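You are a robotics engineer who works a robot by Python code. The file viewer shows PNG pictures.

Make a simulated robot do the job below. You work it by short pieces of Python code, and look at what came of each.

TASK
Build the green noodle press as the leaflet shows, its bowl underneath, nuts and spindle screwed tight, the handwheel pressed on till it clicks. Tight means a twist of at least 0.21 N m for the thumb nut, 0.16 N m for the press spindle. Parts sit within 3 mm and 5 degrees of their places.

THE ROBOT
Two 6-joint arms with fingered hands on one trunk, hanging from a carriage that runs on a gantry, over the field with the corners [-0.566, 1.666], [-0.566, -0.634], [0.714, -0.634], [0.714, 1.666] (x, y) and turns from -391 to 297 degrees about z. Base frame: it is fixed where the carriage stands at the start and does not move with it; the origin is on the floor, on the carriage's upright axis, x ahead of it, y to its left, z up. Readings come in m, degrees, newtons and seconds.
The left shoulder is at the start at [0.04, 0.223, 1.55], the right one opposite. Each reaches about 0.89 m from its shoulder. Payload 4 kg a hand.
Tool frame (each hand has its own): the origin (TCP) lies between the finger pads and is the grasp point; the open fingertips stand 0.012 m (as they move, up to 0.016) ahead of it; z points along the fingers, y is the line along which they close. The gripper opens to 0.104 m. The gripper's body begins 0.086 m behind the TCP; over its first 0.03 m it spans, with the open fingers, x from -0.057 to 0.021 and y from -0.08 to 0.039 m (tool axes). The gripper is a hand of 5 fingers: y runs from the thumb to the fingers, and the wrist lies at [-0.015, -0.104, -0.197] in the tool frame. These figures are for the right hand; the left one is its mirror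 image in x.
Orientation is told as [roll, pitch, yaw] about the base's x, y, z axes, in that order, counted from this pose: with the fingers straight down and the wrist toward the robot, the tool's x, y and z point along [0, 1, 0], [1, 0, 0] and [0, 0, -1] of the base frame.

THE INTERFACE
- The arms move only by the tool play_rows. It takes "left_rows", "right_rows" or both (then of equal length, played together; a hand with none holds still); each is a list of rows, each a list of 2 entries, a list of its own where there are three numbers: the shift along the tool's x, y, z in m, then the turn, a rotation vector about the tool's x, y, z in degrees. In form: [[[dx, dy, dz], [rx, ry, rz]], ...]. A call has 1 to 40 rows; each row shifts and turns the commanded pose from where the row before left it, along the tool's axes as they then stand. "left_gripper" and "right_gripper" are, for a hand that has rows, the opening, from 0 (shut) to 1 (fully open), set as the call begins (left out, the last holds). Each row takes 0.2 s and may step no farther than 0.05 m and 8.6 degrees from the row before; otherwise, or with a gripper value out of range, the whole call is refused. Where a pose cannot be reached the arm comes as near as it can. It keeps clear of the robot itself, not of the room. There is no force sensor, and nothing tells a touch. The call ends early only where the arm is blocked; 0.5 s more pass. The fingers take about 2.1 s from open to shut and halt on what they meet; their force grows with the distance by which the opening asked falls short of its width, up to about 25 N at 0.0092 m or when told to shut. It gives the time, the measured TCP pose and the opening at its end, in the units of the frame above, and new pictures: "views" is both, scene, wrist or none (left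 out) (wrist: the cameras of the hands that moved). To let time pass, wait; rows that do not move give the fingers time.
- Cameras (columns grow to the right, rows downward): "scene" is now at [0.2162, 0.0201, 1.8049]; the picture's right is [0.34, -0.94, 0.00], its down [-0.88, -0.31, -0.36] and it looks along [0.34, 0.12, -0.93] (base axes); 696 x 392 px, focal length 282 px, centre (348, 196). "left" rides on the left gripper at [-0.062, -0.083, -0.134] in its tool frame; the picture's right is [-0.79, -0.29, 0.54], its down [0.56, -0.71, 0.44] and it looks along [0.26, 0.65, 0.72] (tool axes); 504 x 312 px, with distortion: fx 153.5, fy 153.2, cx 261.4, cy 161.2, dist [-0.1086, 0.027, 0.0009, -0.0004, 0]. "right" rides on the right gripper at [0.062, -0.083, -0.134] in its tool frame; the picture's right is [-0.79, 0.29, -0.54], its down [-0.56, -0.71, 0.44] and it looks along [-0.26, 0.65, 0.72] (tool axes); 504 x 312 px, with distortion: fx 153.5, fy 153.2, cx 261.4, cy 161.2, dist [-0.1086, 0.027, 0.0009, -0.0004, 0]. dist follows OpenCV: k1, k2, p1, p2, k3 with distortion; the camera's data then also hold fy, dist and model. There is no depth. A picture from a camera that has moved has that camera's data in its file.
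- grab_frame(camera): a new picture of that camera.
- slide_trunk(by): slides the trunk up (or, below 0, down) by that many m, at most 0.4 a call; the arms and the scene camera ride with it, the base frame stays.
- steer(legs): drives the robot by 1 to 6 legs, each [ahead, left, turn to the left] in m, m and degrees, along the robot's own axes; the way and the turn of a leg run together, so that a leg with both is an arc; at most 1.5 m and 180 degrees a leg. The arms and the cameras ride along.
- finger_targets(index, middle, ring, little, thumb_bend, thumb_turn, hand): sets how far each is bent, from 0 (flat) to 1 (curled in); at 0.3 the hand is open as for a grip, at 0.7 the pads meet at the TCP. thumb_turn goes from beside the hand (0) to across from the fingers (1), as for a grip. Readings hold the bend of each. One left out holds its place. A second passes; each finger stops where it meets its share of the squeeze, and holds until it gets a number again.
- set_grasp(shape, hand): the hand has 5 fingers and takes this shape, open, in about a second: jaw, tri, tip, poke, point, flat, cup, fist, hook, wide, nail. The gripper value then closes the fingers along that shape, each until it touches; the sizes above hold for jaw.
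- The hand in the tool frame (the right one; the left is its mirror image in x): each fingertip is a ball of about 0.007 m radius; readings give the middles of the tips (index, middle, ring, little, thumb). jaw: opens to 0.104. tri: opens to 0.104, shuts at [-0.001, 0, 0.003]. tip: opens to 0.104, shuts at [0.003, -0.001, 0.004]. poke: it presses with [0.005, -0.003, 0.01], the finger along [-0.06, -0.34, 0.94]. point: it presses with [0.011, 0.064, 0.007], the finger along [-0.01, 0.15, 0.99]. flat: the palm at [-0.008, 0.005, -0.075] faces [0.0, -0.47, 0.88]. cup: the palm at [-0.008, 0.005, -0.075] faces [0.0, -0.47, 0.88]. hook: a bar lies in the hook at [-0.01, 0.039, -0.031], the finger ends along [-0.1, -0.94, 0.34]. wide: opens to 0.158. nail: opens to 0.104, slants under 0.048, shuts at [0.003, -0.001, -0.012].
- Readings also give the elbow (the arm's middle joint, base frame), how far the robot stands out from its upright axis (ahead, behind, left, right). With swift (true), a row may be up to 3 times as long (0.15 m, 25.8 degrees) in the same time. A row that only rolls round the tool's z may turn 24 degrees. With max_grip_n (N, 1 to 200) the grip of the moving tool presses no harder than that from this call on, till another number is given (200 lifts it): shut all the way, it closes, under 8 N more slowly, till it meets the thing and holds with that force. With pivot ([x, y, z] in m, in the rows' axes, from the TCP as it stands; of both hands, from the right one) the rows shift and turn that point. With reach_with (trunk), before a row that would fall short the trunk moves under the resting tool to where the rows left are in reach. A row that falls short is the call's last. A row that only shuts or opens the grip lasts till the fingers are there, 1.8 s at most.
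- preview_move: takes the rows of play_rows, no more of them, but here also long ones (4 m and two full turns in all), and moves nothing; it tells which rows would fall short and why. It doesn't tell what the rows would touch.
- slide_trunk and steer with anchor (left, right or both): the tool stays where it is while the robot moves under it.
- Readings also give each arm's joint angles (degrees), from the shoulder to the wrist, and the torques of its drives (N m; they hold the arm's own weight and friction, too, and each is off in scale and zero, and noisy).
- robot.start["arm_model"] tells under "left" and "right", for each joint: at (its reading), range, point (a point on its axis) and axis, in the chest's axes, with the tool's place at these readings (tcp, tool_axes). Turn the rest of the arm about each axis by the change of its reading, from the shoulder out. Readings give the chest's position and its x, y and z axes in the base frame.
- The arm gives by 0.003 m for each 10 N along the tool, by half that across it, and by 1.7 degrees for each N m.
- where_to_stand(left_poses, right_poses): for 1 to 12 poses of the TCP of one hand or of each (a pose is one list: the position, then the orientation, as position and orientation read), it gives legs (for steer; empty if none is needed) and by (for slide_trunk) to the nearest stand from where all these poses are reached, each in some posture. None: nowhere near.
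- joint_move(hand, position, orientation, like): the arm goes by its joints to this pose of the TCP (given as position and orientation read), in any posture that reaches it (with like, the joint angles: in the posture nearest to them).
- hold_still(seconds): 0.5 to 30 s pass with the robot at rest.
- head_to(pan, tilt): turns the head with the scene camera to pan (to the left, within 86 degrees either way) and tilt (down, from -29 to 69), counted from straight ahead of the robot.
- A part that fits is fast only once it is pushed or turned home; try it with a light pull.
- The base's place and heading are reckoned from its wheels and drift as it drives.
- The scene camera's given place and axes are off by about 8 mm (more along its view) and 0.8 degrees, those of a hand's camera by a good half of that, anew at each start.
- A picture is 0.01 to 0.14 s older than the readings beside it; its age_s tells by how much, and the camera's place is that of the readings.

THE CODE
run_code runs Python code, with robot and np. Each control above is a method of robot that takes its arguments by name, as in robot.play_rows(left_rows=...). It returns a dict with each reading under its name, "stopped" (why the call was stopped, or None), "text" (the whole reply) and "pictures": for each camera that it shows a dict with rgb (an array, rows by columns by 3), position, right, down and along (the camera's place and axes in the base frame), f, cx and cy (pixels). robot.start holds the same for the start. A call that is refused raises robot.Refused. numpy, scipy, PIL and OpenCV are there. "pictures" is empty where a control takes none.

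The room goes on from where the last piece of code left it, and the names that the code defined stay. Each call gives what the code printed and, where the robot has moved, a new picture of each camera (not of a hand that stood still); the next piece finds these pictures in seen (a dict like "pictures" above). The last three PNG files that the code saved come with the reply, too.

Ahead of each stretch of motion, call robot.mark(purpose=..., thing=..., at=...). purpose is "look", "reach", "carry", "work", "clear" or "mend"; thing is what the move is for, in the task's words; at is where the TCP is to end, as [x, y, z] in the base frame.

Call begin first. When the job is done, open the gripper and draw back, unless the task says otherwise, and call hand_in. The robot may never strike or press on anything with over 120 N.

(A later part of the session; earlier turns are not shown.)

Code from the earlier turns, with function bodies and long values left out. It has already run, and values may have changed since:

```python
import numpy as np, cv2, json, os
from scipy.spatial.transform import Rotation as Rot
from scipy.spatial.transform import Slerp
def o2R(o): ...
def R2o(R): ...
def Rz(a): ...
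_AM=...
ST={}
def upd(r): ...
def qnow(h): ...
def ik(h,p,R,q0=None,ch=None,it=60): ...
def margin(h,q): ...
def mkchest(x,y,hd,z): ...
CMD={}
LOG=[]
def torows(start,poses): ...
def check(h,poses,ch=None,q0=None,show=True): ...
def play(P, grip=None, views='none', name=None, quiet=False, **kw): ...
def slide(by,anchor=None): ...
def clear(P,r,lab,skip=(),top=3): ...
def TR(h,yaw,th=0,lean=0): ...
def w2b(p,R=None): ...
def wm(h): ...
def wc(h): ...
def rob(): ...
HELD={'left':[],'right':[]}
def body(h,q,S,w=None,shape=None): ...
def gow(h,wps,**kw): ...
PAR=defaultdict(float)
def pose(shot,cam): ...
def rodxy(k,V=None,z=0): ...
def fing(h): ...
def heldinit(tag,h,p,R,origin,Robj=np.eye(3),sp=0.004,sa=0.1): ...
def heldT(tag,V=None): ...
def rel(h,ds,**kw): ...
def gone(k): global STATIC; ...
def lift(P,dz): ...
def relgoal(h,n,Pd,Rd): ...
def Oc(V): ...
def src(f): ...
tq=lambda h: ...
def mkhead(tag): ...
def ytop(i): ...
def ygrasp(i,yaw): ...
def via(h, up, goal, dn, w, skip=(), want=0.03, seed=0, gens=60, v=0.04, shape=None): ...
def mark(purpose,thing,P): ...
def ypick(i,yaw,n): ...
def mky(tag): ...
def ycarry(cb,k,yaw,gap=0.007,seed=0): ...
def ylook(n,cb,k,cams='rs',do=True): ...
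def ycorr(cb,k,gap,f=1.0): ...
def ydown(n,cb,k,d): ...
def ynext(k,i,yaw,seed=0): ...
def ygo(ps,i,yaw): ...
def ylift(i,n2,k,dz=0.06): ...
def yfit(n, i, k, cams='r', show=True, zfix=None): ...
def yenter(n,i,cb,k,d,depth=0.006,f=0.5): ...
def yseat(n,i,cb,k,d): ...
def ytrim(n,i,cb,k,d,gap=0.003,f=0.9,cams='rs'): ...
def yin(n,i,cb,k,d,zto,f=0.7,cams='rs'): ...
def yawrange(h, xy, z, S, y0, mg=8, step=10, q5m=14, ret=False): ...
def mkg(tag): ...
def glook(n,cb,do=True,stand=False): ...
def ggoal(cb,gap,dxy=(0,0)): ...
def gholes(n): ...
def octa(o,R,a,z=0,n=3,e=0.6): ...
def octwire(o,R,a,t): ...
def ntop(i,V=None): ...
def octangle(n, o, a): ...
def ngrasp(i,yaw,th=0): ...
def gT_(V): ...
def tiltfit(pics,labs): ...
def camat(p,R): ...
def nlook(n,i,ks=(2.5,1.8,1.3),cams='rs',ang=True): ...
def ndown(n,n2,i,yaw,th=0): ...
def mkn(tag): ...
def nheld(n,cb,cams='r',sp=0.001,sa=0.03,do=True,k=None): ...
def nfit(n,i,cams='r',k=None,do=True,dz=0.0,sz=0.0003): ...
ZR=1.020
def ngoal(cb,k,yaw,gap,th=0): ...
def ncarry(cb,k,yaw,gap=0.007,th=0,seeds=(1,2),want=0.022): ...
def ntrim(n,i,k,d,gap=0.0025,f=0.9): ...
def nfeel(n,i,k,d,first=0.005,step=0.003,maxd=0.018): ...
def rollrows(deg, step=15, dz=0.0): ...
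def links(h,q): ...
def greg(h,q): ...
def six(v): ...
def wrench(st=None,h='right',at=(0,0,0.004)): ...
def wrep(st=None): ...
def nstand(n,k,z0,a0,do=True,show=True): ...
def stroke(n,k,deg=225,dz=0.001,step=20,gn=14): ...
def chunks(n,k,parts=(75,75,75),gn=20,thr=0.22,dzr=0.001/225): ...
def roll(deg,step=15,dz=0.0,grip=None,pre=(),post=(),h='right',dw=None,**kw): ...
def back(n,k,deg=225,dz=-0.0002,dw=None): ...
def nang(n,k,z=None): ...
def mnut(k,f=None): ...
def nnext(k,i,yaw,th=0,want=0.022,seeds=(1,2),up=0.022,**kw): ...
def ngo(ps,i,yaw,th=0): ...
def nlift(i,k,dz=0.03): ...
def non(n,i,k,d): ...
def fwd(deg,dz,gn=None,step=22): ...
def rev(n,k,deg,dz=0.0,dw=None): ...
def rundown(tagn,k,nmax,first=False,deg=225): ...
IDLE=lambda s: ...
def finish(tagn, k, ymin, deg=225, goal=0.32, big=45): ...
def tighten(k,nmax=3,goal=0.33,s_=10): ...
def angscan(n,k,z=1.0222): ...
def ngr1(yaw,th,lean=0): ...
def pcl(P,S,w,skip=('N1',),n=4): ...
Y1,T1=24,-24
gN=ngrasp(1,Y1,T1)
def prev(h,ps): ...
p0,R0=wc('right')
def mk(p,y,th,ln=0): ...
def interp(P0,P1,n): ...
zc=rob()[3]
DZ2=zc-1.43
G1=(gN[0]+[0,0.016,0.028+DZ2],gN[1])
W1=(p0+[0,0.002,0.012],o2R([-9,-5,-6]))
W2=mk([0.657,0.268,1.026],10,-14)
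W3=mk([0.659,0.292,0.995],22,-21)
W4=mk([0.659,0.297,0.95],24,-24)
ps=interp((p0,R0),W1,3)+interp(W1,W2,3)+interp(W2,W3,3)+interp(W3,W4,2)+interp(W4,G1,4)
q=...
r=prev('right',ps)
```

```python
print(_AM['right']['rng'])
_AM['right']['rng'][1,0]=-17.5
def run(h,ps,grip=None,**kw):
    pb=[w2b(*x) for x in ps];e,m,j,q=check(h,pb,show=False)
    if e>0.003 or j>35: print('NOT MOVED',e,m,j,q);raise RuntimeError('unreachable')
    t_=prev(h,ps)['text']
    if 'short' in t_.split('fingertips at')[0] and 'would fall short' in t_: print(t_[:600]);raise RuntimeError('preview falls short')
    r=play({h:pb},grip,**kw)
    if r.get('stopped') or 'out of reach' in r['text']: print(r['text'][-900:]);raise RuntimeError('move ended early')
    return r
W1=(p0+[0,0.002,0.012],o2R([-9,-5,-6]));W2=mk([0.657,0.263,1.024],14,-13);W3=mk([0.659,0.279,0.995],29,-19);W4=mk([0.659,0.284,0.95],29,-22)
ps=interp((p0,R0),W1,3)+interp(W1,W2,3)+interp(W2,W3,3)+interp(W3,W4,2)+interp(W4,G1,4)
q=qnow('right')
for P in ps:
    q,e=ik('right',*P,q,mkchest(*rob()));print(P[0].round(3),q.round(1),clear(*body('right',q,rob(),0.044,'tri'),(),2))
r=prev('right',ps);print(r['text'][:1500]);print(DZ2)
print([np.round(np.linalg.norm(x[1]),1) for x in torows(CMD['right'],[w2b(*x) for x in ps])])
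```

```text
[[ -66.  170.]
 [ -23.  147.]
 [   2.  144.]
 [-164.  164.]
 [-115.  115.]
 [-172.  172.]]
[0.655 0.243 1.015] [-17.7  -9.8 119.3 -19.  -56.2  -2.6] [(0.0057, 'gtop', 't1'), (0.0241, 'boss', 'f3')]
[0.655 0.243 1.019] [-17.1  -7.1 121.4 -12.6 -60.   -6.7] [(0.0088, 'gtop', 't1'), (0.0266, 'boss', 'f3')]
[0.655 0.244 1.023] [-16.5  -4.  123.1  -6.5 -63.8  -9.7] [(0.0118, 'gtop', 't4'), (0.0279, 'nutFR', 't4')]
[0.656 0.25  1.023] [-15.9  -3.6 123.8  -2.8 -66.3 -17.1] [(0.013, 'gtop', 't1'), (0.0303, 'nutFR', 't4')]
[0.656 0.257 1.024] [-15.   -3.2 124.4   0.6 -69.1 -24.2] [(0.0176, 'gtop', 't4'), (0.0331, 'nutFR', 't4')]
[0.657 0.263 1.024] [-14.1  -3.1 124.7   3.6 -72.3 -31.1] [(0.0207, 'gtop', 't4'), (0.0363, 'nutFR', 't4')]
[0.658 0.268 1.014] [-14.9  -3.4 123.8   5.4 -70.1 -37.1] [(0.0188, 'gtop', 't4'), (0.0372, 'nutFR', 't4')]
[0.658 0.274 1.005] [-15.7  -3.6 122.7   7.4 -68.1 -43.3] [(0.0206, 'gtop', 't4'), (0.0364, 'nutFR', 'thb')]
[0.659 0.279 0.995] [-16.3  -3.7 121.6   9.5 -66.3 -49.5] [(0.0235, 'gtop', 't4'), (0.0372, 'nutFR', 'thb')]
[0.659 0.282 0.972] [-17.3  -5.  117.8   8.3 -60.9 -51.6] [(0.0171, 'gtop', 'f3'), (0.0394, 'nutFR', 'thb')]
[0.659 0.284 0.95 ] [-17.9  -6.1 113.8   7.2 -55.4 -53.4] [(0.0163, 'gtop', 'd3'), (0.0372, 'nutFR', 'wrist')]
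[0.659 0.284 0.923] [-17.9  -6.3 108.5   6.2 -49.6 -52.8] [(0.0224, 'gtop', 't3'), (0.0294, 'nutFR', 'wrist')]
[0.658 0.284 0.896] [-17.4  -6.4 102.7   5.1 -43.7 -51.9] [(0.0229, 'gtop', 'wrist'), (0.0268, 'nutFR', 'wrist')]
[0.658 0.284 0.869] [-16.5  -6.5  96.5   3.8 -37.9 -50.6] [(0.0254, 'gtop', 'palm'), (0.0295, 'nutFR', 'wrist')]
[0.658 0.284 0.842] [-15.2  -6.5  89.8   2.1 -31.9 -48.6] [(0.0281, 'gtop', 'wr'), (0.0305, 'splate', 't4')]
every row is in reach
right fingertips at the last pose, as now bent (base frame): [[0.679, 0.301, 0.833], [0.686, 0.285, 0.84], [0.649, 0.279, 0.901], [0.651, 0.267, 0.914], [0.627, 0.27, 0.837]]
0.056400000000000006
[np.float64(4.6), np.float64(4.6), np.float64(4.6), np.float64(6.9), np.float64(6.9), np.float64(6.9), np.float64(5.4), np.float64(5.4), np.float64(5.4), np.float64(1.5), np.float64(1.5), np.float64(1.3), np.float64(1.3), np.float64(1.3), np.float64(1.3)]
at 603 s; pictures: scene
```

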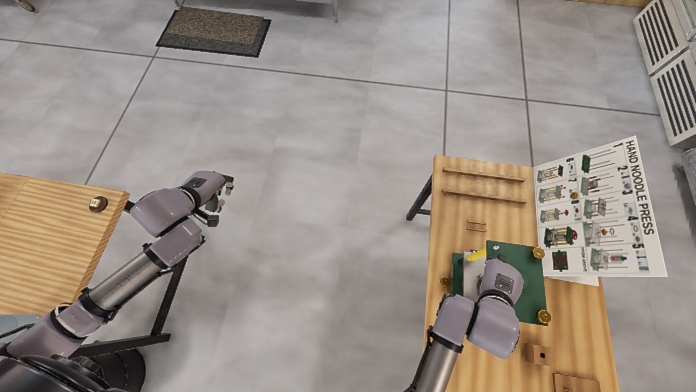

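```python
G1=(gN[0]+[0,0.012,0.026],gN[1])
W3=mk([0.659,0.283,0.995],29,-19);W4=mk([0.659,0.288,0.95],29,-22);W5=mk([0.658,0.286,0.84],26,-24)
ps=interp((p0,R0),W1,3)+interp(W1,W2,3)+interp(W2,W3,3)+interp(W3,W4,2)+interp(W4,W5,4)+interp(W5,G1,3)
q=qnow('right')
for P in ps[6:]+interp(G1,gN,3):
    q,e=ik('right',*P,q,mkchest(*rob()));print(P[0].round(3),q.round(1),clear(*body('right',q,rob(),0.042,'tri'),(),2))
r=prev('right',ps+interp(G1,gN,3));print(r['text'][:300])
```

```text
[0.658 0.27  1.014] [-15.   -3.8 123.8   5.2 -70.1 -37.3] [(0.0204, 'gtop', 't4'), (0.0387, 'nutFR', 't4')]
[0.658 0.276 1.005] [-15.7  -4.4 122.8   6.9 -68.1 -43.7] [(0.0236, 'gtop', 't4'), (0.0389, 'nutFR', 'thb')]
[0.659 0.283 0.995] [-16.4  -4.8 121.6   8.8 -66.4 -50.1] [(0.028, 'gtop', 't4'), (0.0409, 'nutFR', 'thb')]
[0.659 0.286 0.972] [-17.3  -6.  117.9   7.7 -60.9 -52.1] [(0.0209, 'gtop', 'f3'), (0.0432, 'nutFR', 'thb')]
[0.659 0.288 0.95 ] [-18.   -7.  113.8   6.7 -55.4 -53.8] [(0.0203, 'gtop', 'd3'), (0.0405, 'nutFR', 'wrist')]
[0.659 0.288 0.922] [-17.9  -6.8 108.5   6.3 -49.6 -53.7] [(0.026, 'gtop', 't3'), (0.0322, 'nutFR', 'wrist')]
[0.659 0.287 0.895] [-17.4  -6.5 102.8   6.  -43.9 -53.4] [(0.0252, 'gtop', 'wrist'), (0.0288, 'nutFR', 'wrist')]
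[0.658 0.286 0.867] [-16.5  -6.3  96.6   5.5 -38.2 -52.9] [(0.0268, 'gtop', 'wrist'), (0.0306, 'nutFR', 'wrist')]
[0.658 0.286 0.84 ] [-15.2  -6.1  89.9   5.  -32.4 -52.2] [(0.0261, 'gtop', 'wr'), (0.0323, 'splate', 't4')]
[0.658 0.284 0.821] [-13.9  -5.6  85.    4.9 -28.7 -51.3] [(0.0224, 'gtop', 'wr'), (0.0292, 'splate', 'f3')]
[0.658 0.282 0.802] [-12.3  -5.2  79.7   4.8 -24.9 -50.5] [(0.0171, 'splate', 'f3'), (0.022, 'gtop', 'wr')]
[0.658 0.28  0.783] [-10.5  -4.8  74.    4.7 -20.9 -49.6] [(0.0129, 'splate', 'd3'), (0.0178, 'N1', 't4')]
[0.658 0.276 0.775] [ -9.5  -4.2  71.4   6.  -19.3 -50.3] [(0.0096, 'splate', 'd3'), (0.0111, 'N1', 't4')]
[0.658 0.272 0.766] [ -8.4  -3.6  68.7   7.6 -17.7 -51.4] [(0.0073, 'N1', 't4'), (0.0101, 'splate', 't3')]
[0.658 0.268 0.757] [ -7.2  -3.   65.9   9.5 -16.1 -52.8] [(0.0029, 'table', 't0'), (0.006, 'N1', 't0')]
every row is in reach
right fingertips at the last pose, as now bent (base frame): [[0.679, 0.285, 0.748], [0.686, 0.27, 0.755], [0.649, 0.263, 0.816], [0.651, 0.251, 0.829], [0.627, 0.254, 0.753]]
at 603 s; pictures: scene
```

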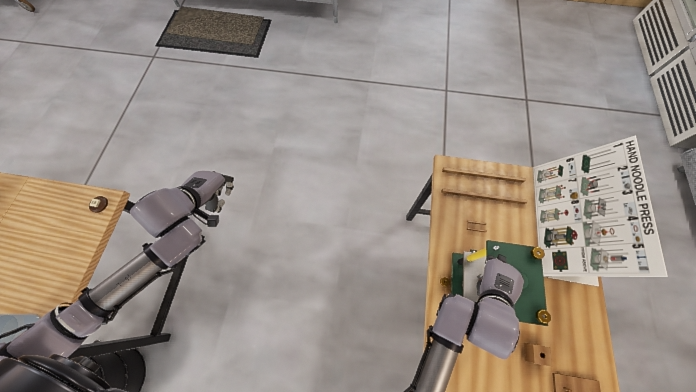

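```python
mark('mend','thumb nut',G1)
run('right',ps);wrep();print(rob(),qnow('right'));fing('right')
t=nlook('n1a2',1)
```

```text
right t 607.3 p [0.6551 0.2782 0.7812] o [-23.8   0.5  23.8] w 0.0449 | off mm [-2.9 -2.2 -2.2] deg [-0.02  0.54 -0.23]
hand exerts F [ 0.8 -0.6 -2.3] M [-0.02 -0.   -0.14] | sd [0.7 1.2 2.4] 0.1
[  0.3201   0.591  -11.       1.4867] [-10.3  -4.9  73.3   3.6 -20.7 -48.6]
right w 0.0449 bend [0.52, 0.52, 0.95, 0.96, 0.53, 1.0] tips [[9.0, 30.0, 3.7], [-9.8, 30.3, 4.3], [-0.7, -29.3, 2.6]]
flats 1.5 had -12.2
n1a2_r 25 med 0.33 jit [ 0.2  0.5 -0.1] [-0.    0.01  0.  ]
n1a2_s 86 med 0.12 jit [ 0.2  0.3 -0. ] [ 0.01 -0.    0.01]
top in tool [-2.5 -1.  24.7] flats -8.5 yaw [-23.9   0.5  23.8]
at 607 s; pictures: scene, right, a.png
```

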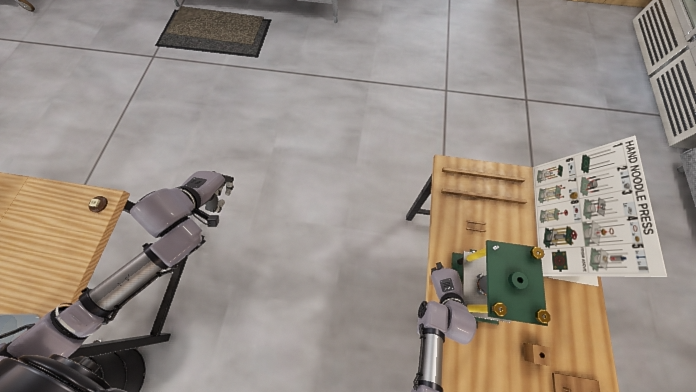

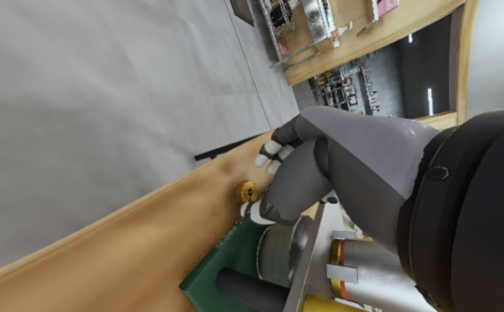

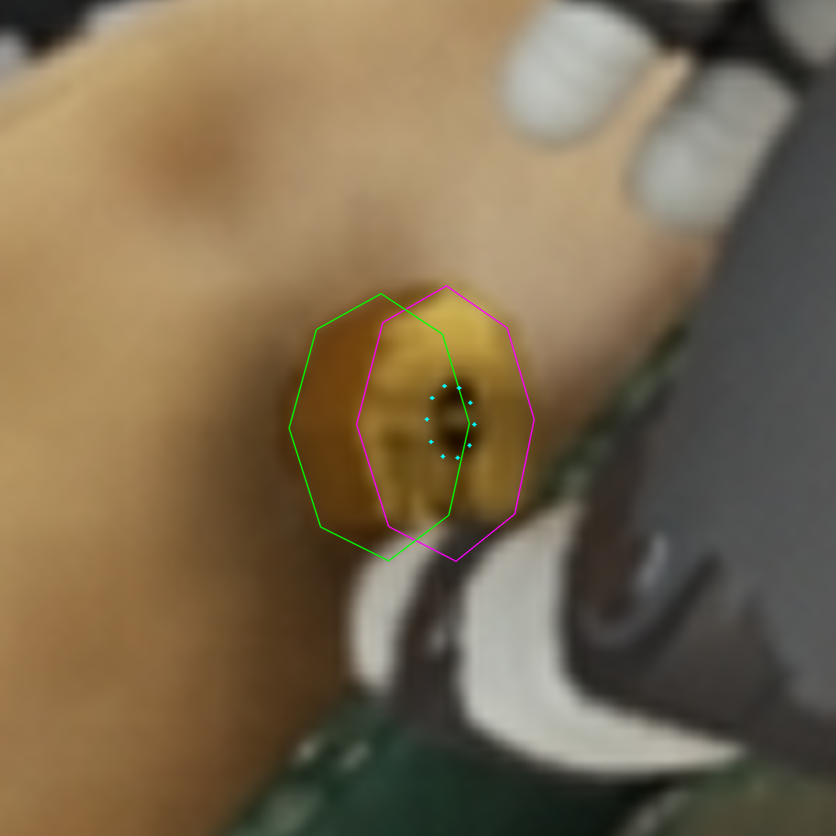

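```python
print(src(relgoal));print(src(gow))
g=relgoal('right','n1a2',*ngrasp(1,Y1,T1));print(g[0],gN[0])
mark('reach','thumb nut',g)
g=(g[0]+[0,0,0.0007],g[1])
run('right',interp(wc('right'),(g[0]+[0,0.003,0.009],g[1]),2)+[(g[0]+[0,0.001,0.003],g[1]),g],grip=0.040/0.104)
wrep();fing('right')
t=nlook('n1b',1,ang=False)
Pm,Rm=pose('n1b','right');print('want',(gN[1].T@(ntop(1)-gN[0])*1000).round(1),'world err',((Pm-gN[0])*1000).round(1))
```

```text
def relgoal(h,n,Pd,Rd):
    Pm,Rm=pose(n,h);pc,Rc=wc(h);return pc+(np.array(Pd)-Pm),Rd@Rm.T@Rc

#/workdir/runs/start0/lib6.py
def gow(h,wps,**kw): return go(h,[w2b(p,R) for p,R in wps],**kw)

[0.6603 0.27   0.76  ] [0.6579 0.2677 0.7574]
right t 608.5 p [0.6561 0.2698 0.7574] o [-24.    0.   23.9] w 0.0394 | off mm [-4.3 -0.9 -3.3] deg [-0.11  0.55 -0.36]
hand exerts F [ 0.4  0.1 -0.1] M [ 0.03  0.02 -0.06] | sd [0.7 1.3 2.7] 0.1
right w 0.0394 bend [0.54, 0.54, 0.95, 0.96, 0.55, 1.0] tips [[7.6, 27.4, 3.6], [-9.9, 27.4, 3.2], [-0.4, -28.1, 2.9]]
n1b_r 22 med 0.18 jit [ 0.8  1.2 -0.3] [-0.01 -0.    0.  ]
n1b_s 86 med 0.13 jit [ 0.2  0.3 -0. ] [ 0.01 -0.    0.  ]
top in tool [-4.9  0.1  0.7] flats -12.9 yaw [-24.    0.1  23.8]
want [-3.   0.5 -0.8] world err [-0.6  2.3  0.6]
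at 608 s; pictures: scene, right, a.png
```

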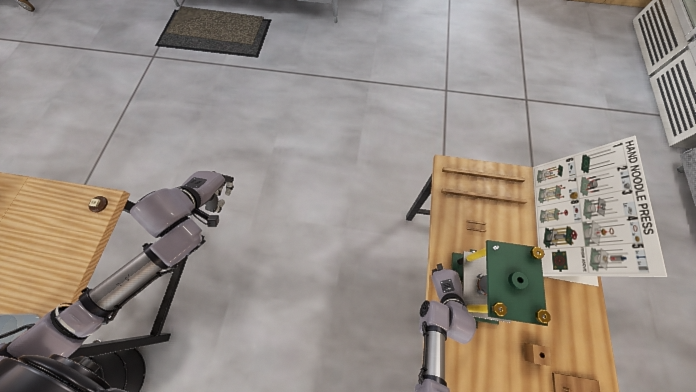

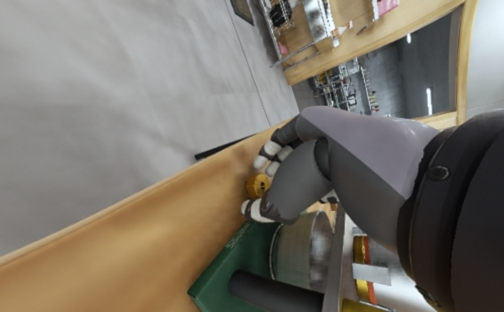

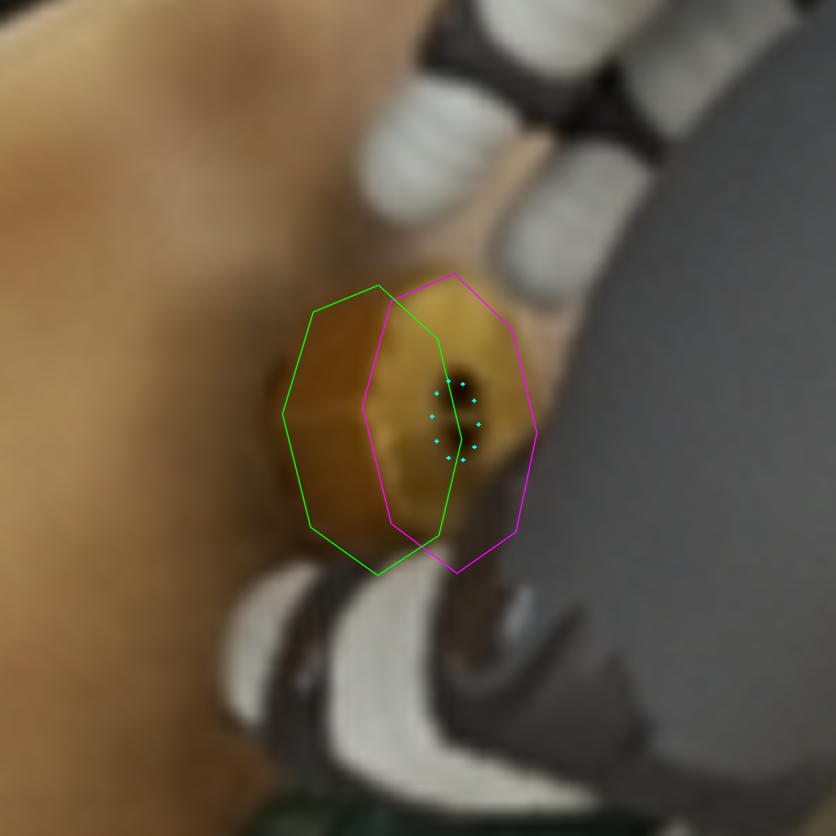

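```python
rel('right',[[0.0004,-0.0024,-0.0003]],v=0.004)
p_b,R_b=wm('right')
play({'right':[CMD['right']]},0.017/0.104,max_grip_n=20);fing('right');wrep()
t=nlook('n1b2',1,ang=False)
Pm,Rm=pose('n1b2','right');print('world err',((Pm-gN[0])*1000).round(1))
```

```text
right t 609.1 p [0.6567 0.2684 0.7576] o [-24.    0.   23.9] w 0.0394 | off mm [-4.1  0.1 -2.8] deg [-0.11  0.55 -0.36]
right t 610.4 p [0.6564 0.2686 0.7574] o [-24.    0.   23.9] w 0.023 | off mm [-4.4  0.3 -3. ] deg [-0.11  0.55 -0.36]
right w 0.023 bend [0.61, 0.62, 0.98, 0.99, 0.61, 1.0] tips [[6.8, 19.3, 4.2], [-10.1, 18.0, 3.1], [-0.8, -18.0, 1.5]]
hand exerts F [-0.3  2.4  5. ] M [ 0.01  0.03 -0.06] | sd [0.7 1.3 2.7] 0.1
n1b2_r 20 med 0.38 jit [ 0.6 -0.6  0.2] [0.   0.01 0.  ]
n1b2_s 86 med 0.13 jit [0.2 0.4 0. ] [0.01 0.   0.  ]
top in tool [-1.8  1.9 -0.5] flats -12.6 yaw [-24.    0.1  23.8]
world err [-0.9 -1.5  0.7]
at 610 s; pictures: scene, right, a.png
```

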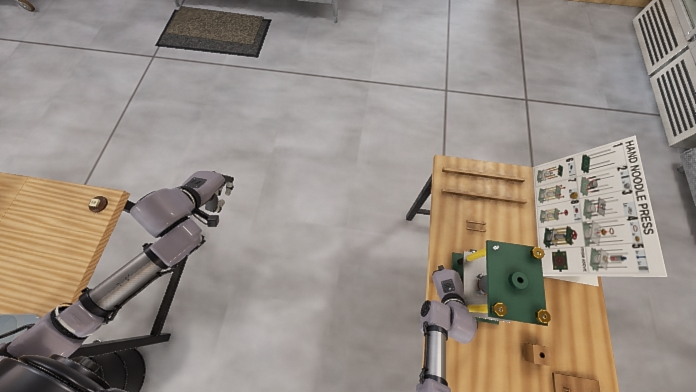

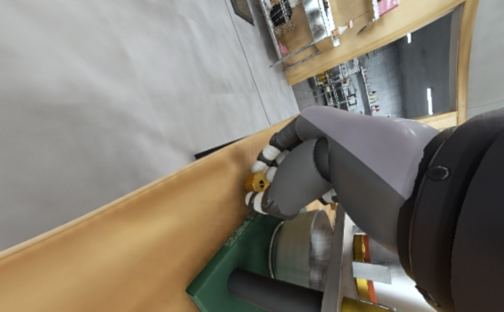

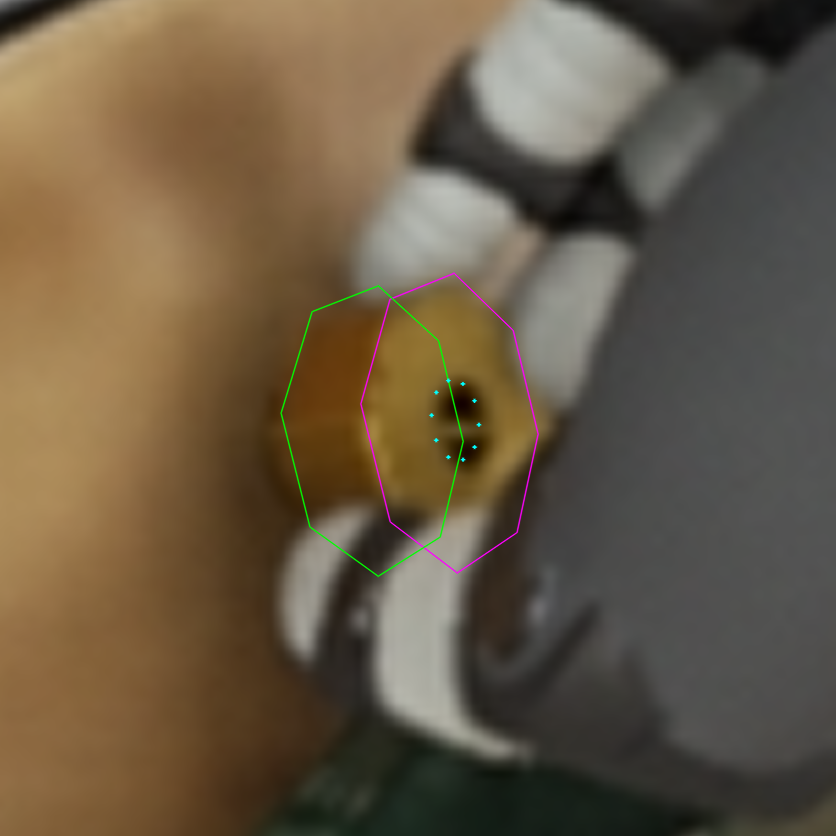

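```python
heldinit('N1@n1b','right',*pose('n1b2','right'),ntop(1)+[-0.0003,-0.0005,0],Rz(np.degrees(PAR['N1a'])));gone('N1')
mark('carry','thumb nut',(rodxy('FL',z=ZR+0.022),TR('right',90)))
pc,Rc=wc('right')
run('right',[(pc+[0,0.001,0.006],Rc),(pc+[0,0.006,0.018],Rc),(pc+[0,0.012,0.032],Rc),(pc+[0,0.016,0.042],Rc)]);fing('right')
cb,_=nfit('n1c',1)
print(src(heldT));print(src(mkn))
```

```text
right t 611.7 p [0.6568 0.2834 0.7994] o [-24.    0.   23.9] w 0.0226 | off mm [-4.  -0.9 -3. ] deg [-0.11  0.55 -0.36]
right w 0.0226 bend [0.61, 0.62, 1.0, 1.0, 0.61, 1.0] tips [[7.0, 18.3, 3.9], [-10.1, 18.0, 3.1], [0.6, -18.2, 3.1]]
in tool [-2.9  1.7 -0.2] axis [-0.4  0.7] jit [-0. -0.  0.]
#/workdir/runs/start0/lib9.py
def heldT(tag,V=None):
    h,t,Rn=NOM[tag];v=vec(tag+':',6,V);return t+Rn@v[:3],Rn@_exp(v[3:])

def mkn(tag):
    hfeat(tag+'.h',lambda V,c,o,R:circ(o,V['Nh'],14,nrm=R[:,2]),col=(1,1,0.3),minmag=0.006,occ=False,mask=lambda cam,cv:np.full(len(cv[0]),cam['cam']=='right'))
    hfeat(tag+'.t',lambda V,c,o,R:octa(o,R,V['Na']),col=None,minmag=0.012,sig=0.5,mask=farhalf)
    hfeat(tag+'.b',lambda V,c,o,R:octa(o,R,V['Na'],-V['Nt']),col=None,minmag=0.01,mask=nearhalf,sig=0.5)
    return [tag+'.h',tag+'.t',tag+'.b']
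at 612 s; pictures: scene, right, a.png
```

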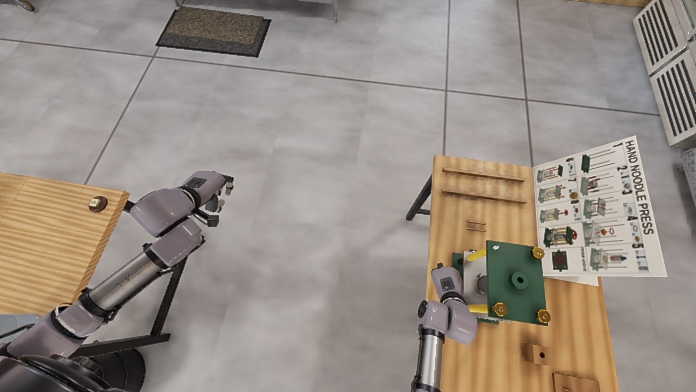

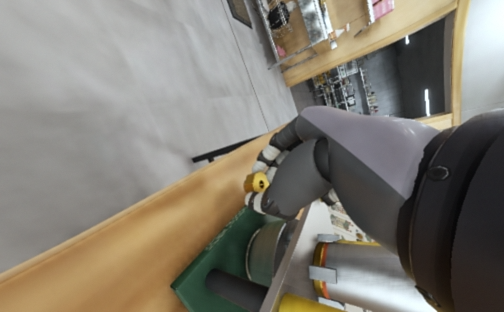

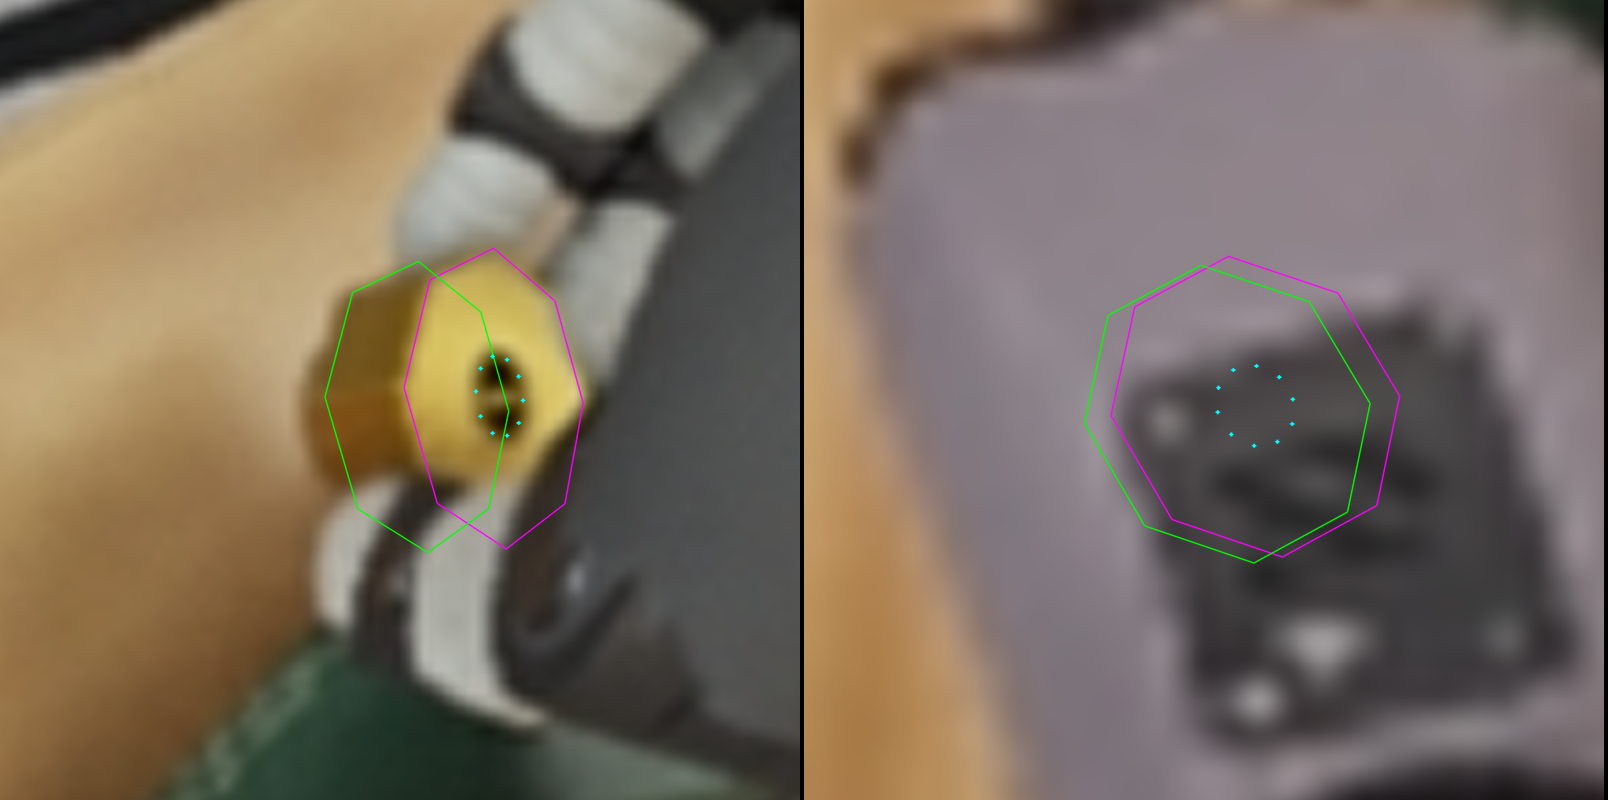

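```python
t_,Ro=heldT(cb[0]);HELD['right']=[(t_-Ro[:,2]*0.005,0.015),(t_-Ro[:,2]*0.011,0.008)]
S=rob().copy();S[3]=1.5525
for th in (-24,0):
    q=np.array([10,20,70,0,-45,0.]);out=[]
    for y in list(range(0,121,15))+[None]+list(range(0,-151,-15)):
        if y is None: q=np.array([10,20,70,0,-45,0.]);continue
        P=ngoal(cb,'FL',y,-0.011,th);q,e=ik('right',*P,q,mkchest(*S));out.append((y,q.round(0).tolist(),round(e,3),round(margin('right',q)),clear(*body('right',q,S,0.023,'tri'),('rodFL',),2)[1:]))
    for o in sorted(out): print(th,*o)
```

```text
-24 -150 [54.0, -1.0, 9.0, -9.0, -105.0, 133.0] 0.001 7 [(0.0152, 'YSFL', 'held')]
-24 -135 [46.0, -4.0, 23.0, -20.0, -109.0, 120.0] 0.0 6 [(0.0146, 'YSFL', 'held')]
-24 -120 [39.0, -6.0, 33.0, -31.0, -108.0, 106.0] 0.0 7 [(0.0146, 'YSFL', 'held')]
-24 -105 [33.0, -8.0, 43.0, -41.0, -104.0, 92.0] 0.0 9 [(0.0146, 'YSFL', 'held')]
-24 -90 [26.0, -10.0, 52.0, -48.0, -97.0, 78.0] 0.0 7 [(0.0146, 'YSFL', 'held')]
-24 -75 [20.0, -11.0, 61.0, -54.0, -89.0, 65.0] 0.0 6 [(0.0146, 'YSFL', 'held')]
-24 -60 [14.0, -12.0, 69.0, -56.0, -80.0, 52.0] 0.0 5 [(0.0146, 'YSFL', 'held')]
-24 -45 [8.0, -13.0, 77.0, -54.0, -70.0, 38.0] 0.0 5 [(0.0146, 'YSFL', 'held')]
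-24 -30 [3.0, -12.0, 84.0, -48.0, -61.0, 22.0] 0.0 6 [(0.0146, 'YSFL', 'held')]
-24 -15 [-0.0, -10.0, 91.0, -37.0, -55.0, 4.0] 0.0 7 [(0.0146, 'YSFL', 'held')]
-24 0 [-3.0, -7.0, 96.0, -21.0, -52.0, -15.0] 0.0 11 [(0.0146, 'YSFL', 'held')]
-24 0 [-3.0, -7.0, 96.0, -21.0, -52.0, -15.0] 0.0 11 [(0.0146, 'YSFL', 'held')]
-24 15 [-5.0, -2.0, 101.0, -4.0, -53.0, -34.0] 0.0 16 [(0.0146, 'YSFL', 'held')]
-24 30 [-5.0, 4.0, 103.0, 14.0, -56.0, -50.0] 0.0 22 [(0.0146, 'YSFL', 'held')]
-24 45 [-4.0, 11.0, 103.0, 31.0, -60.0, -65.0] 0.0 29 [(0.0146, 'YSFL', 'held')]
-24 60 [-2.0, 17.0, 101.0, 45.0, -66.0, -80.0] 0.0 34 [(0.0146, 'YSFL', 'held')]
-24 75 [3.0, 20.0, 96.0, 56.0, -74.0, -94.0] 0.0 38 [(0.0146, 'YSFL', 'held')]
-24 90 [8.0, 21.0, 90.0, 62.0, -84.0, -109.0] 0.0 31 [(0.0146, 'YSFL', 'held')]
-24 105 [15.0, 20.0, 81.0, 63.0, -95.0, -123.0] 0.0 20 [(0.0146, 'YSFL', 'held')]
-24 120 [22.0, 18.0, 72.0, 59.0, -106.0, -137.0] 0.0 9 [(0.0146, 'YSFL', 'held')]
0 -150 [31.0, -7.0, 50.0, -29.0, -111.0, 141.0] 0.0 4 [(0.015, 'YSFL', 'held')]
0 -135 [26.0, -9.0, 57.0, -37.0, -106.0, 126.0] 0.0 9 [(0.015, 'YSFL', 'held')]
0 -120 [21.0, -10.0, 63.0, -43.0, -100.0, 112.0] 0.0 7 [(0.015, 'YSFL', 'held')]
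0 -105 [16.0, -11.0, 70.0, -47.0, -92.0, 98.0] 0.0 7 [(0.015, 'YSFL', 'held')]
0 -90 [11.0, -11.0, 77.0, -48.0, -83.0, 84.0] 0.0 7 [(0.015, 'YSFL', 'held')]
0 -75 [7.0, -10.0, 83.0, -45.0, -75.0, 70.0] 0.0 7 [(0.015, 'YSFL', 'held')]
0 -60 [3.0, -9.0, 88.0, -38.0, -68.0, 55.0] 0.0 9 [(0.015, 'YSFL', 'held')]
0 -45 [1.0, -6.0, 93.0, -28.0, -63.0, 38.0] 0.0 11 [(0.015, 'YSFL', 'held')]
0 -30 [-1.0, -3.0, 97.0, -16.0, -61.0, 21.0] 0.0 15 [(0.015, 'YSFL', 'held')]
0 -15 [-1.0, 2.0, 100.0, -1.0, -61.0, 5.0] 0.0 19 [(0.015, 'YSFL', 'held')]
0 0 [-1.0, 7.0, 101.0, 13.0, -63.0, -11.0] 0.0 24 [(0.015, 'YSFL', 'held')]
0 0 [-1.0, 7.0, 101.0, 13.0, -63.0, -11.0] 0.0 24 [(0.015, 'YSFL', 'held')]
0 15 [1.0, 12.0, 100.0, 27.0, -66.0, -26.0] 0.0 29 [(0.015, 'YSFL', 'held')]
0 30 [3.0, 15.0, 97.0, 39.0, -71.0, -41.0] 0.0 33 [(0.015, 'YSFL', 'held')]
0 45 [8.0, 17.0, 92.0, 48.0, -78.0, -56.0] 0.0 35 [(0.015, 'YSFL', 'held')]
0 60 [13.0, 18.0, 86.0, 53.0, -87.0, -70.0] 0.0 28 [(0.015, 'YSFL', 'held')]
0 75 [18.0, 17.0, 79.0, 53.0, -96.0, -85.0] 0.0 19 [(0.015, 'YSFL', 'held')]
0 90 [24.0, 15.0, 72.0, 50.0, -104.0, -99.0] 0.0 11 [(0.015, 'YSFL', 'held')]
0 105 [29.0, 12.0, 63.0, 44.0, -111.0, -114.0] 0.0 4 [(0.015, 'YSFL', 'held')]
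0 120 [34.0, 9.0, 55.0, 35.0, -115.0, -130.0] 0.0 0 [(0.015, 'YSFL', 'held')]
at 612 s; pictures: none, as the robot has not moved
```

```python
for dz in (0,0.02,0.04,0.066):
    S=rob().copy();S[3]+=dz;print(round(dz,3),clear(*body('right',qnow('right'),S,0.023,'tri'),(),2))
def slide2(by):
    r=slide(by)
    if r.get('stopped'): raise RuntimeError('slide stopped')
slide2(0.066)
ps=ncarry(cb,'FL',100,th=-24,seeds=(1,2,3))
for p,R in ps: print(p.round(3),R2o(R).round(0))
print(prev('right',ps)['text'][:400])
st=[ngoal(cb,'FL',y,-0.011,-24) for y in range(100,-131,-15)]
print(prev('right',ps+st)['text'][:400],len(ps))
st=[ngoal(cb,'FL',y,-0.011,0) for y in range(90,-136,-15)]
print(prev('right',ps+st)['text'][:400])
```

```text
0 [(0.019, 'splate', 'f3'), (0.026, 'gtop', 'wr')]
0.02 [(0.0255, 'gtop', 'wr'), (0.028, 'splate', 'f3')]
0.04 [(0.0284, 'gtop', 'wr'), (0.0354, 'splate', 'held')]
0.066 [(0.029, 'gtop', 'palm'), (0.0338, 'nutFR', 'wrist')]
left t 613.0 p [0.7496 0.9398 1.1039] o [ 2.5  0.1 -1.4] w 0.0148 | off mm [0. 0. 0.] deg [0. 0. 0.]
right t 613.0 p [0.6584 0.2823 0.8641] o [-24.    0.   23.9] w 0.0222 | off mm [0. 0. 0.] deg [0. 0. 0.]
chest [0.3195, 0.5901, 1.5527]
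right plan rows 11 len 0.25 (direct 0.22) minclear 0.020 lack 0.000 margin 12 q5 -24 q [  12.   23.   91.   66.  -94. -113.]
right plan rows 11 len 0.25 (direct 0.22) minclear 0.020 lack 0.000 margin 12 q5 -24 q [  12.   23.   91.   66.  -94. -113.]
right plan rows 11 len 0.26 (direct 0.22) minclear 0.020 lack 0.000 margin 12 q5 -24 q [  12.   23.   91.   66.  -94. -113.]
right rows 39 err 0.0000 margin 12 jump 4 q5 -25 [  12.   22.   88.   65.  -93. -115.] [(0.0042, 'rodFL', 'held'), (0.0212, 'gtop', 'held'), (0.0287, 'nutFR', 'wrist')]
[0.663 0.283 0.878] [-24.   2.  27.]
[0.673 0.285 0.906] [-24.   4.  35.]
[0.683 0.287 0.931] [-23.   4.  43.]
[0.692 0.288 0.955] [-23.   4.  51.]
[0.7   0.288 0.977] [-23.   4.  58.]
[0.707 0.285 0.998] [-22.   3.  66.]
[0.713 0.279 1.017] [-22.   3.  74.]
[0.719 0.266 1.035] [-22.   2.  82.]
[0.724 0.247 1.052] [-22.   2.  89.]
[0.73  0.221 1.061] [-23.   0.  97.]
[0.732 0.213 1.06 ] [-24.   0. 100.]
[0.732 0.213 1.05 ] [-24.   0. 100.]
[0.732 0.213 1.044] [-24.   0. 100.]
every row is in reach
right fingertips at the last pose, as now bent (base frame): [[0.723, 0.231, 1.039], [0.738, 0.234, 1.045], [0.729, 0.21, 1.116], [0.742, 0.209, 1.127], [0.735, 0.197, 1.042]]
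right hand would fall short: row 23, 24, 25, 26, 27, 28, 29 (row 23: the arm would meet the robot's body; short by 0.001 m and 12.0 degrees; another posture of the arm reaches the last pose; with reach_with the robot looks for a place from which the rows are in reach)
right fingertips at the last pose, as now bent (base frame): [[0.729, 0.198, 1.02], [0.717, 0.207, 1.027], [0.74, 0.218, 1.098], [0 13
right hand would fall short: row 27, 28, 29 (row 27: the arm would meet the robot's body; short by 0.001 m and 17.0 degrees; another posture of the arm reaches the last pose; with reach_with the robot looks for a place from which the rows are in reach)
right fingertips at the last pose, as now bent (base frame): [[0.728, 0.197, 1.024], [0.716, 0.209, 1.024], [0.72, 0.237, 1.094], [0.711, 0.25, 1.0
at 613 s; pictures: scene, right, left
```

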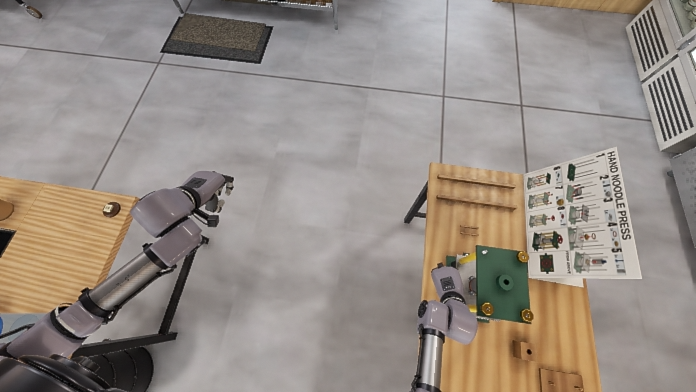

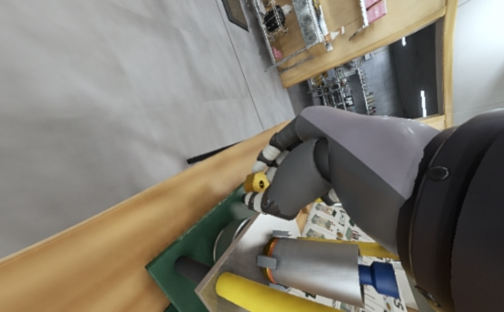

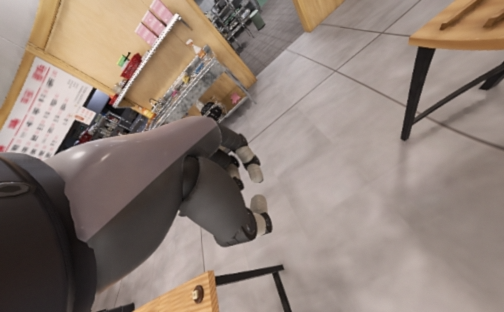

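```python
run('right',ps);fing('right')
cb,d=nfit('n1d',1,k='FL')
```

```text
right t 616.1 p [0.7305 0.2143 1.045 ] o [-23.9  -0.2  99.8] w 0.0217 | off mm [-1.3  0.6  1. ] deg [ 0.18  0.13 -0.23]
right w 0.0217 bend [0.61, 0.62, 1.0, 1.0, 0.62, 1.0] tips [[7.0, 18.3, 3.9], [-10.8, 17.7, 4.4], [-0.4, -19.2, 3.3]]
in tool [-2.8  1.5 -0.2] axis [-0.3 -0.5] jit [ 0.1  0.3 -1.2]
bottom-tip [-0.8  0.3  6.8]
at 616 s; pictures: scene, right, a.png
```

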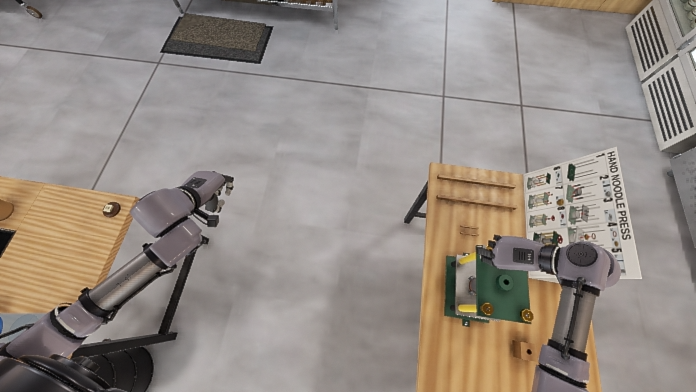

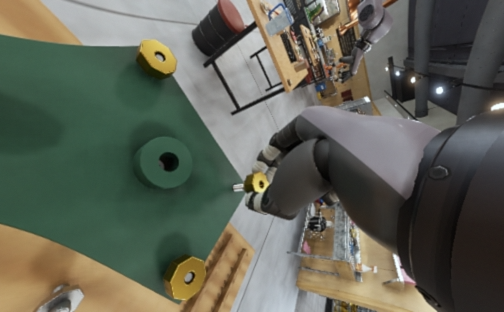

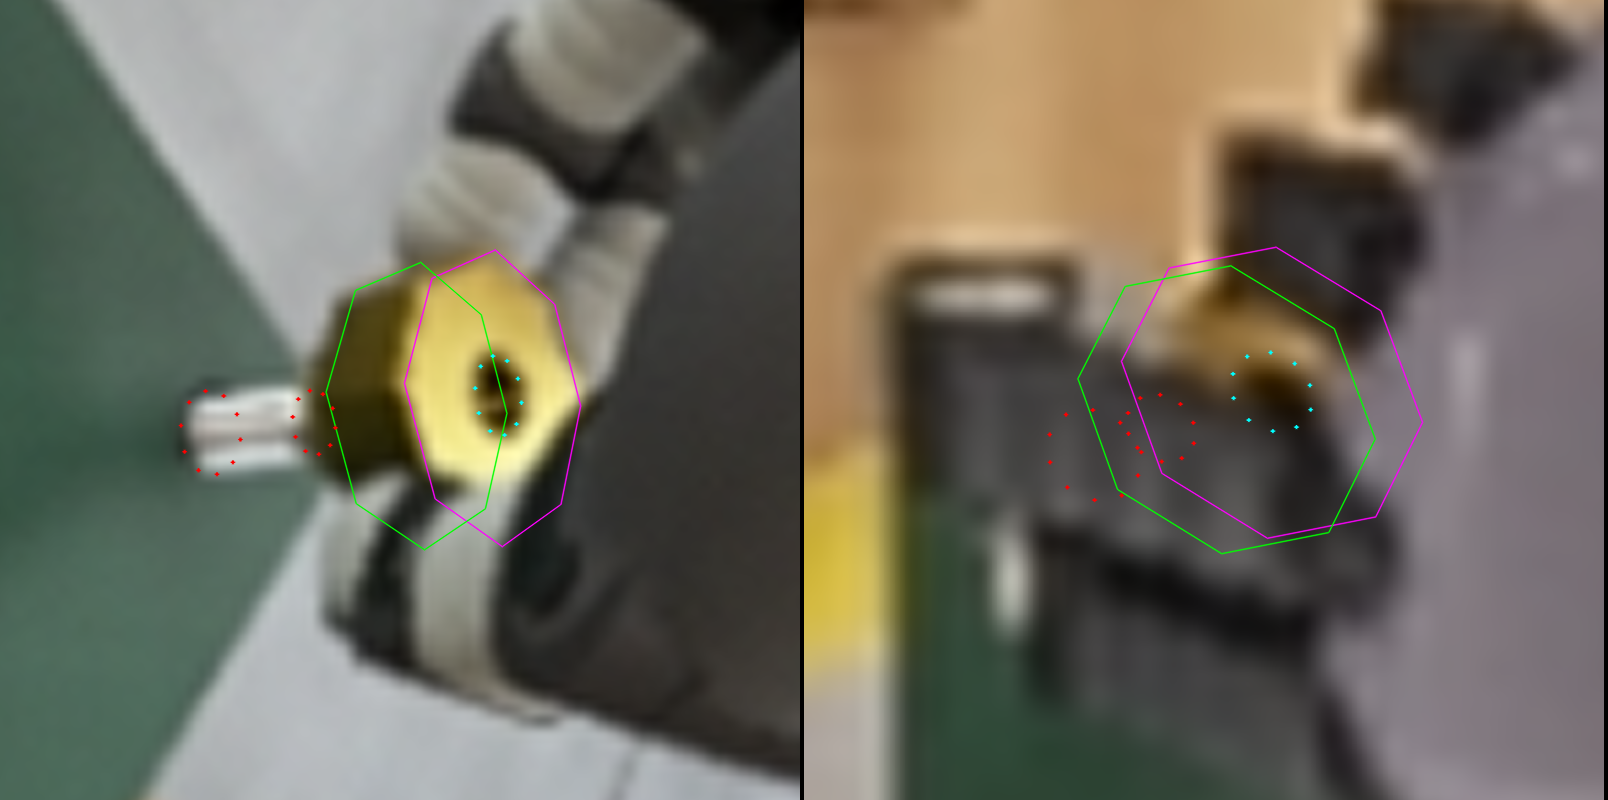

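```python
cb,d=ntrim('n1e',1,'FL',d)
```

```text
right t 616.7 p [0.731  0.2143 1.0393] o [-23.9  -0.2  99.8] w 0.0217 | off mm [-1.5  0.9 -0.5] deg [ 0.18  0.13 -0.23]
in tool [-2.9  1.5 -0.2] axis [-0.5 -0.5] jit [0.3 0.1 0.3]
bottom-tip [0.3 0.5 2.7]
at 617 s; pictures: scene, right, a.png
```

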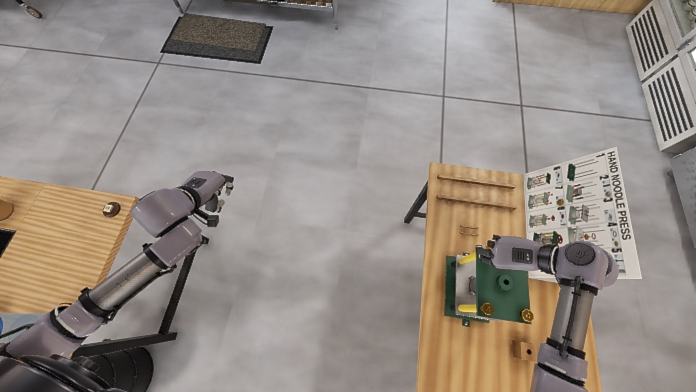

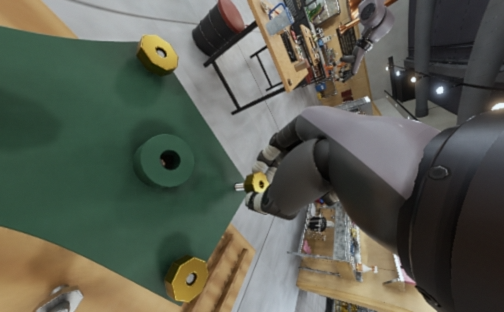

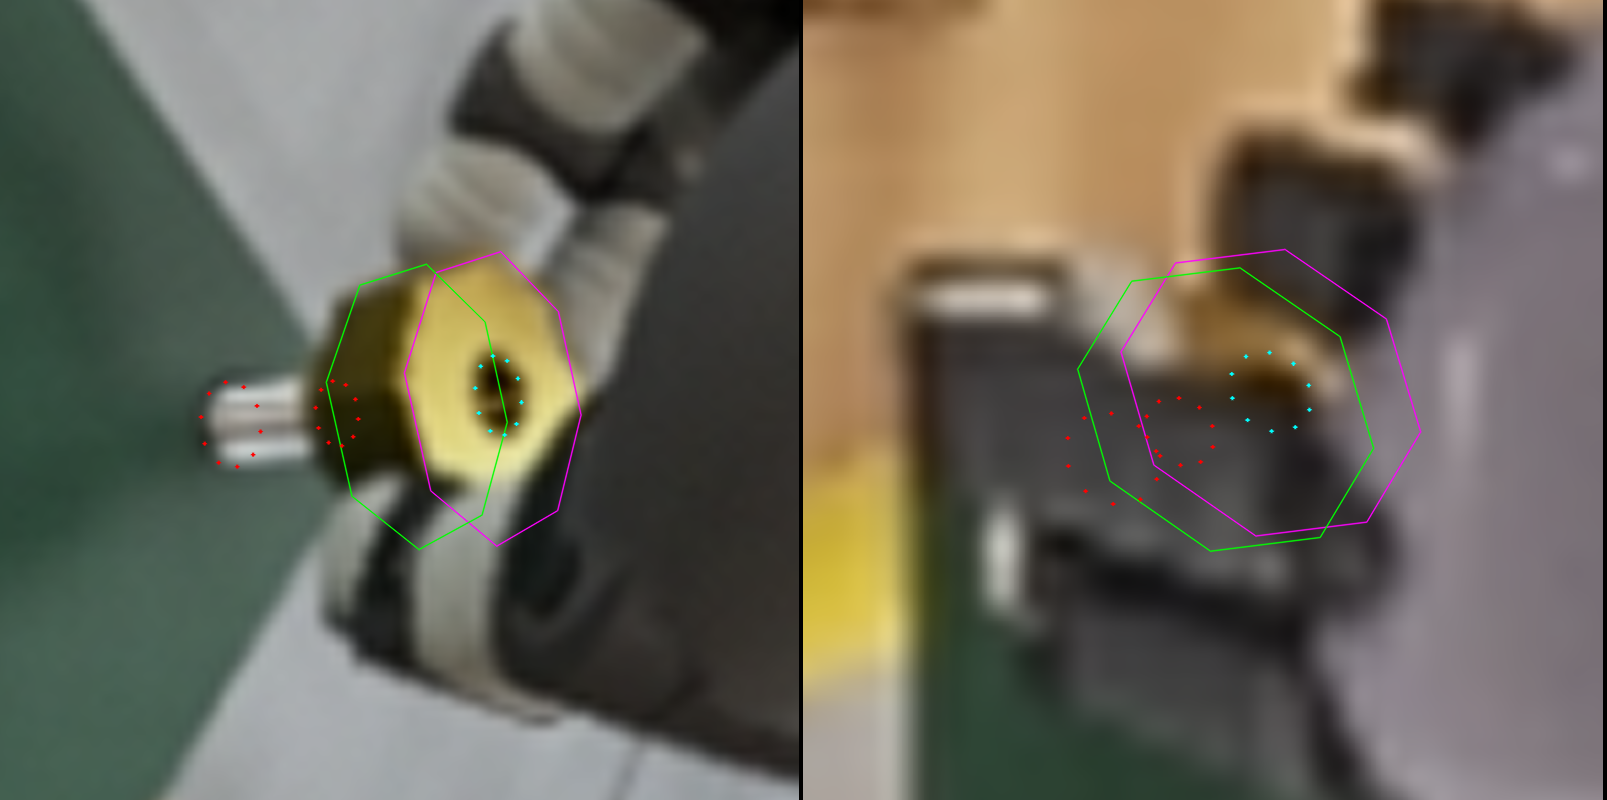

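```python
cb,d,ok=non('n1f',1,'FL',d);print(cb,d,ok)
```

```text
right t 617.8 p [0.73   0.2129 1.033 ] o [-23.9  -0.3  99.8] w 0.0217 | off mm [-2.3 -0.2 -0.6] deg [ 0.28  0.15 -0.23]
hand exerts F [ 1.1 -1.8  0.3] M [-0.05 -0.05 -0.02] | sd [0.7 0.7 1.2] 0.08
right t 618.6 p [0.7324 0.2143 1.0257] o [-24.   -0.3  99.9] w 0.0217 | off mm [0.1 1.2 2.4] deg [ 0.3   0.05 -0.13]
hand exerts F [ 1.  -1.9  6.3] M [-0.05  0.05 -0.14] | sd [0.7 0.7 1.2] 0.08
in tool [-3.1  1.7 -0.1] axis [-0.2 -0.9] jit [-0.1  0.2 -0.1]
bottom-tip [  0.7   0.8 -11. ]
('N1@n1f', 'n1f') [ 0.0007  0.0008 -0.011 ] True
at 619 s; pictures: scene, right, a.png
```

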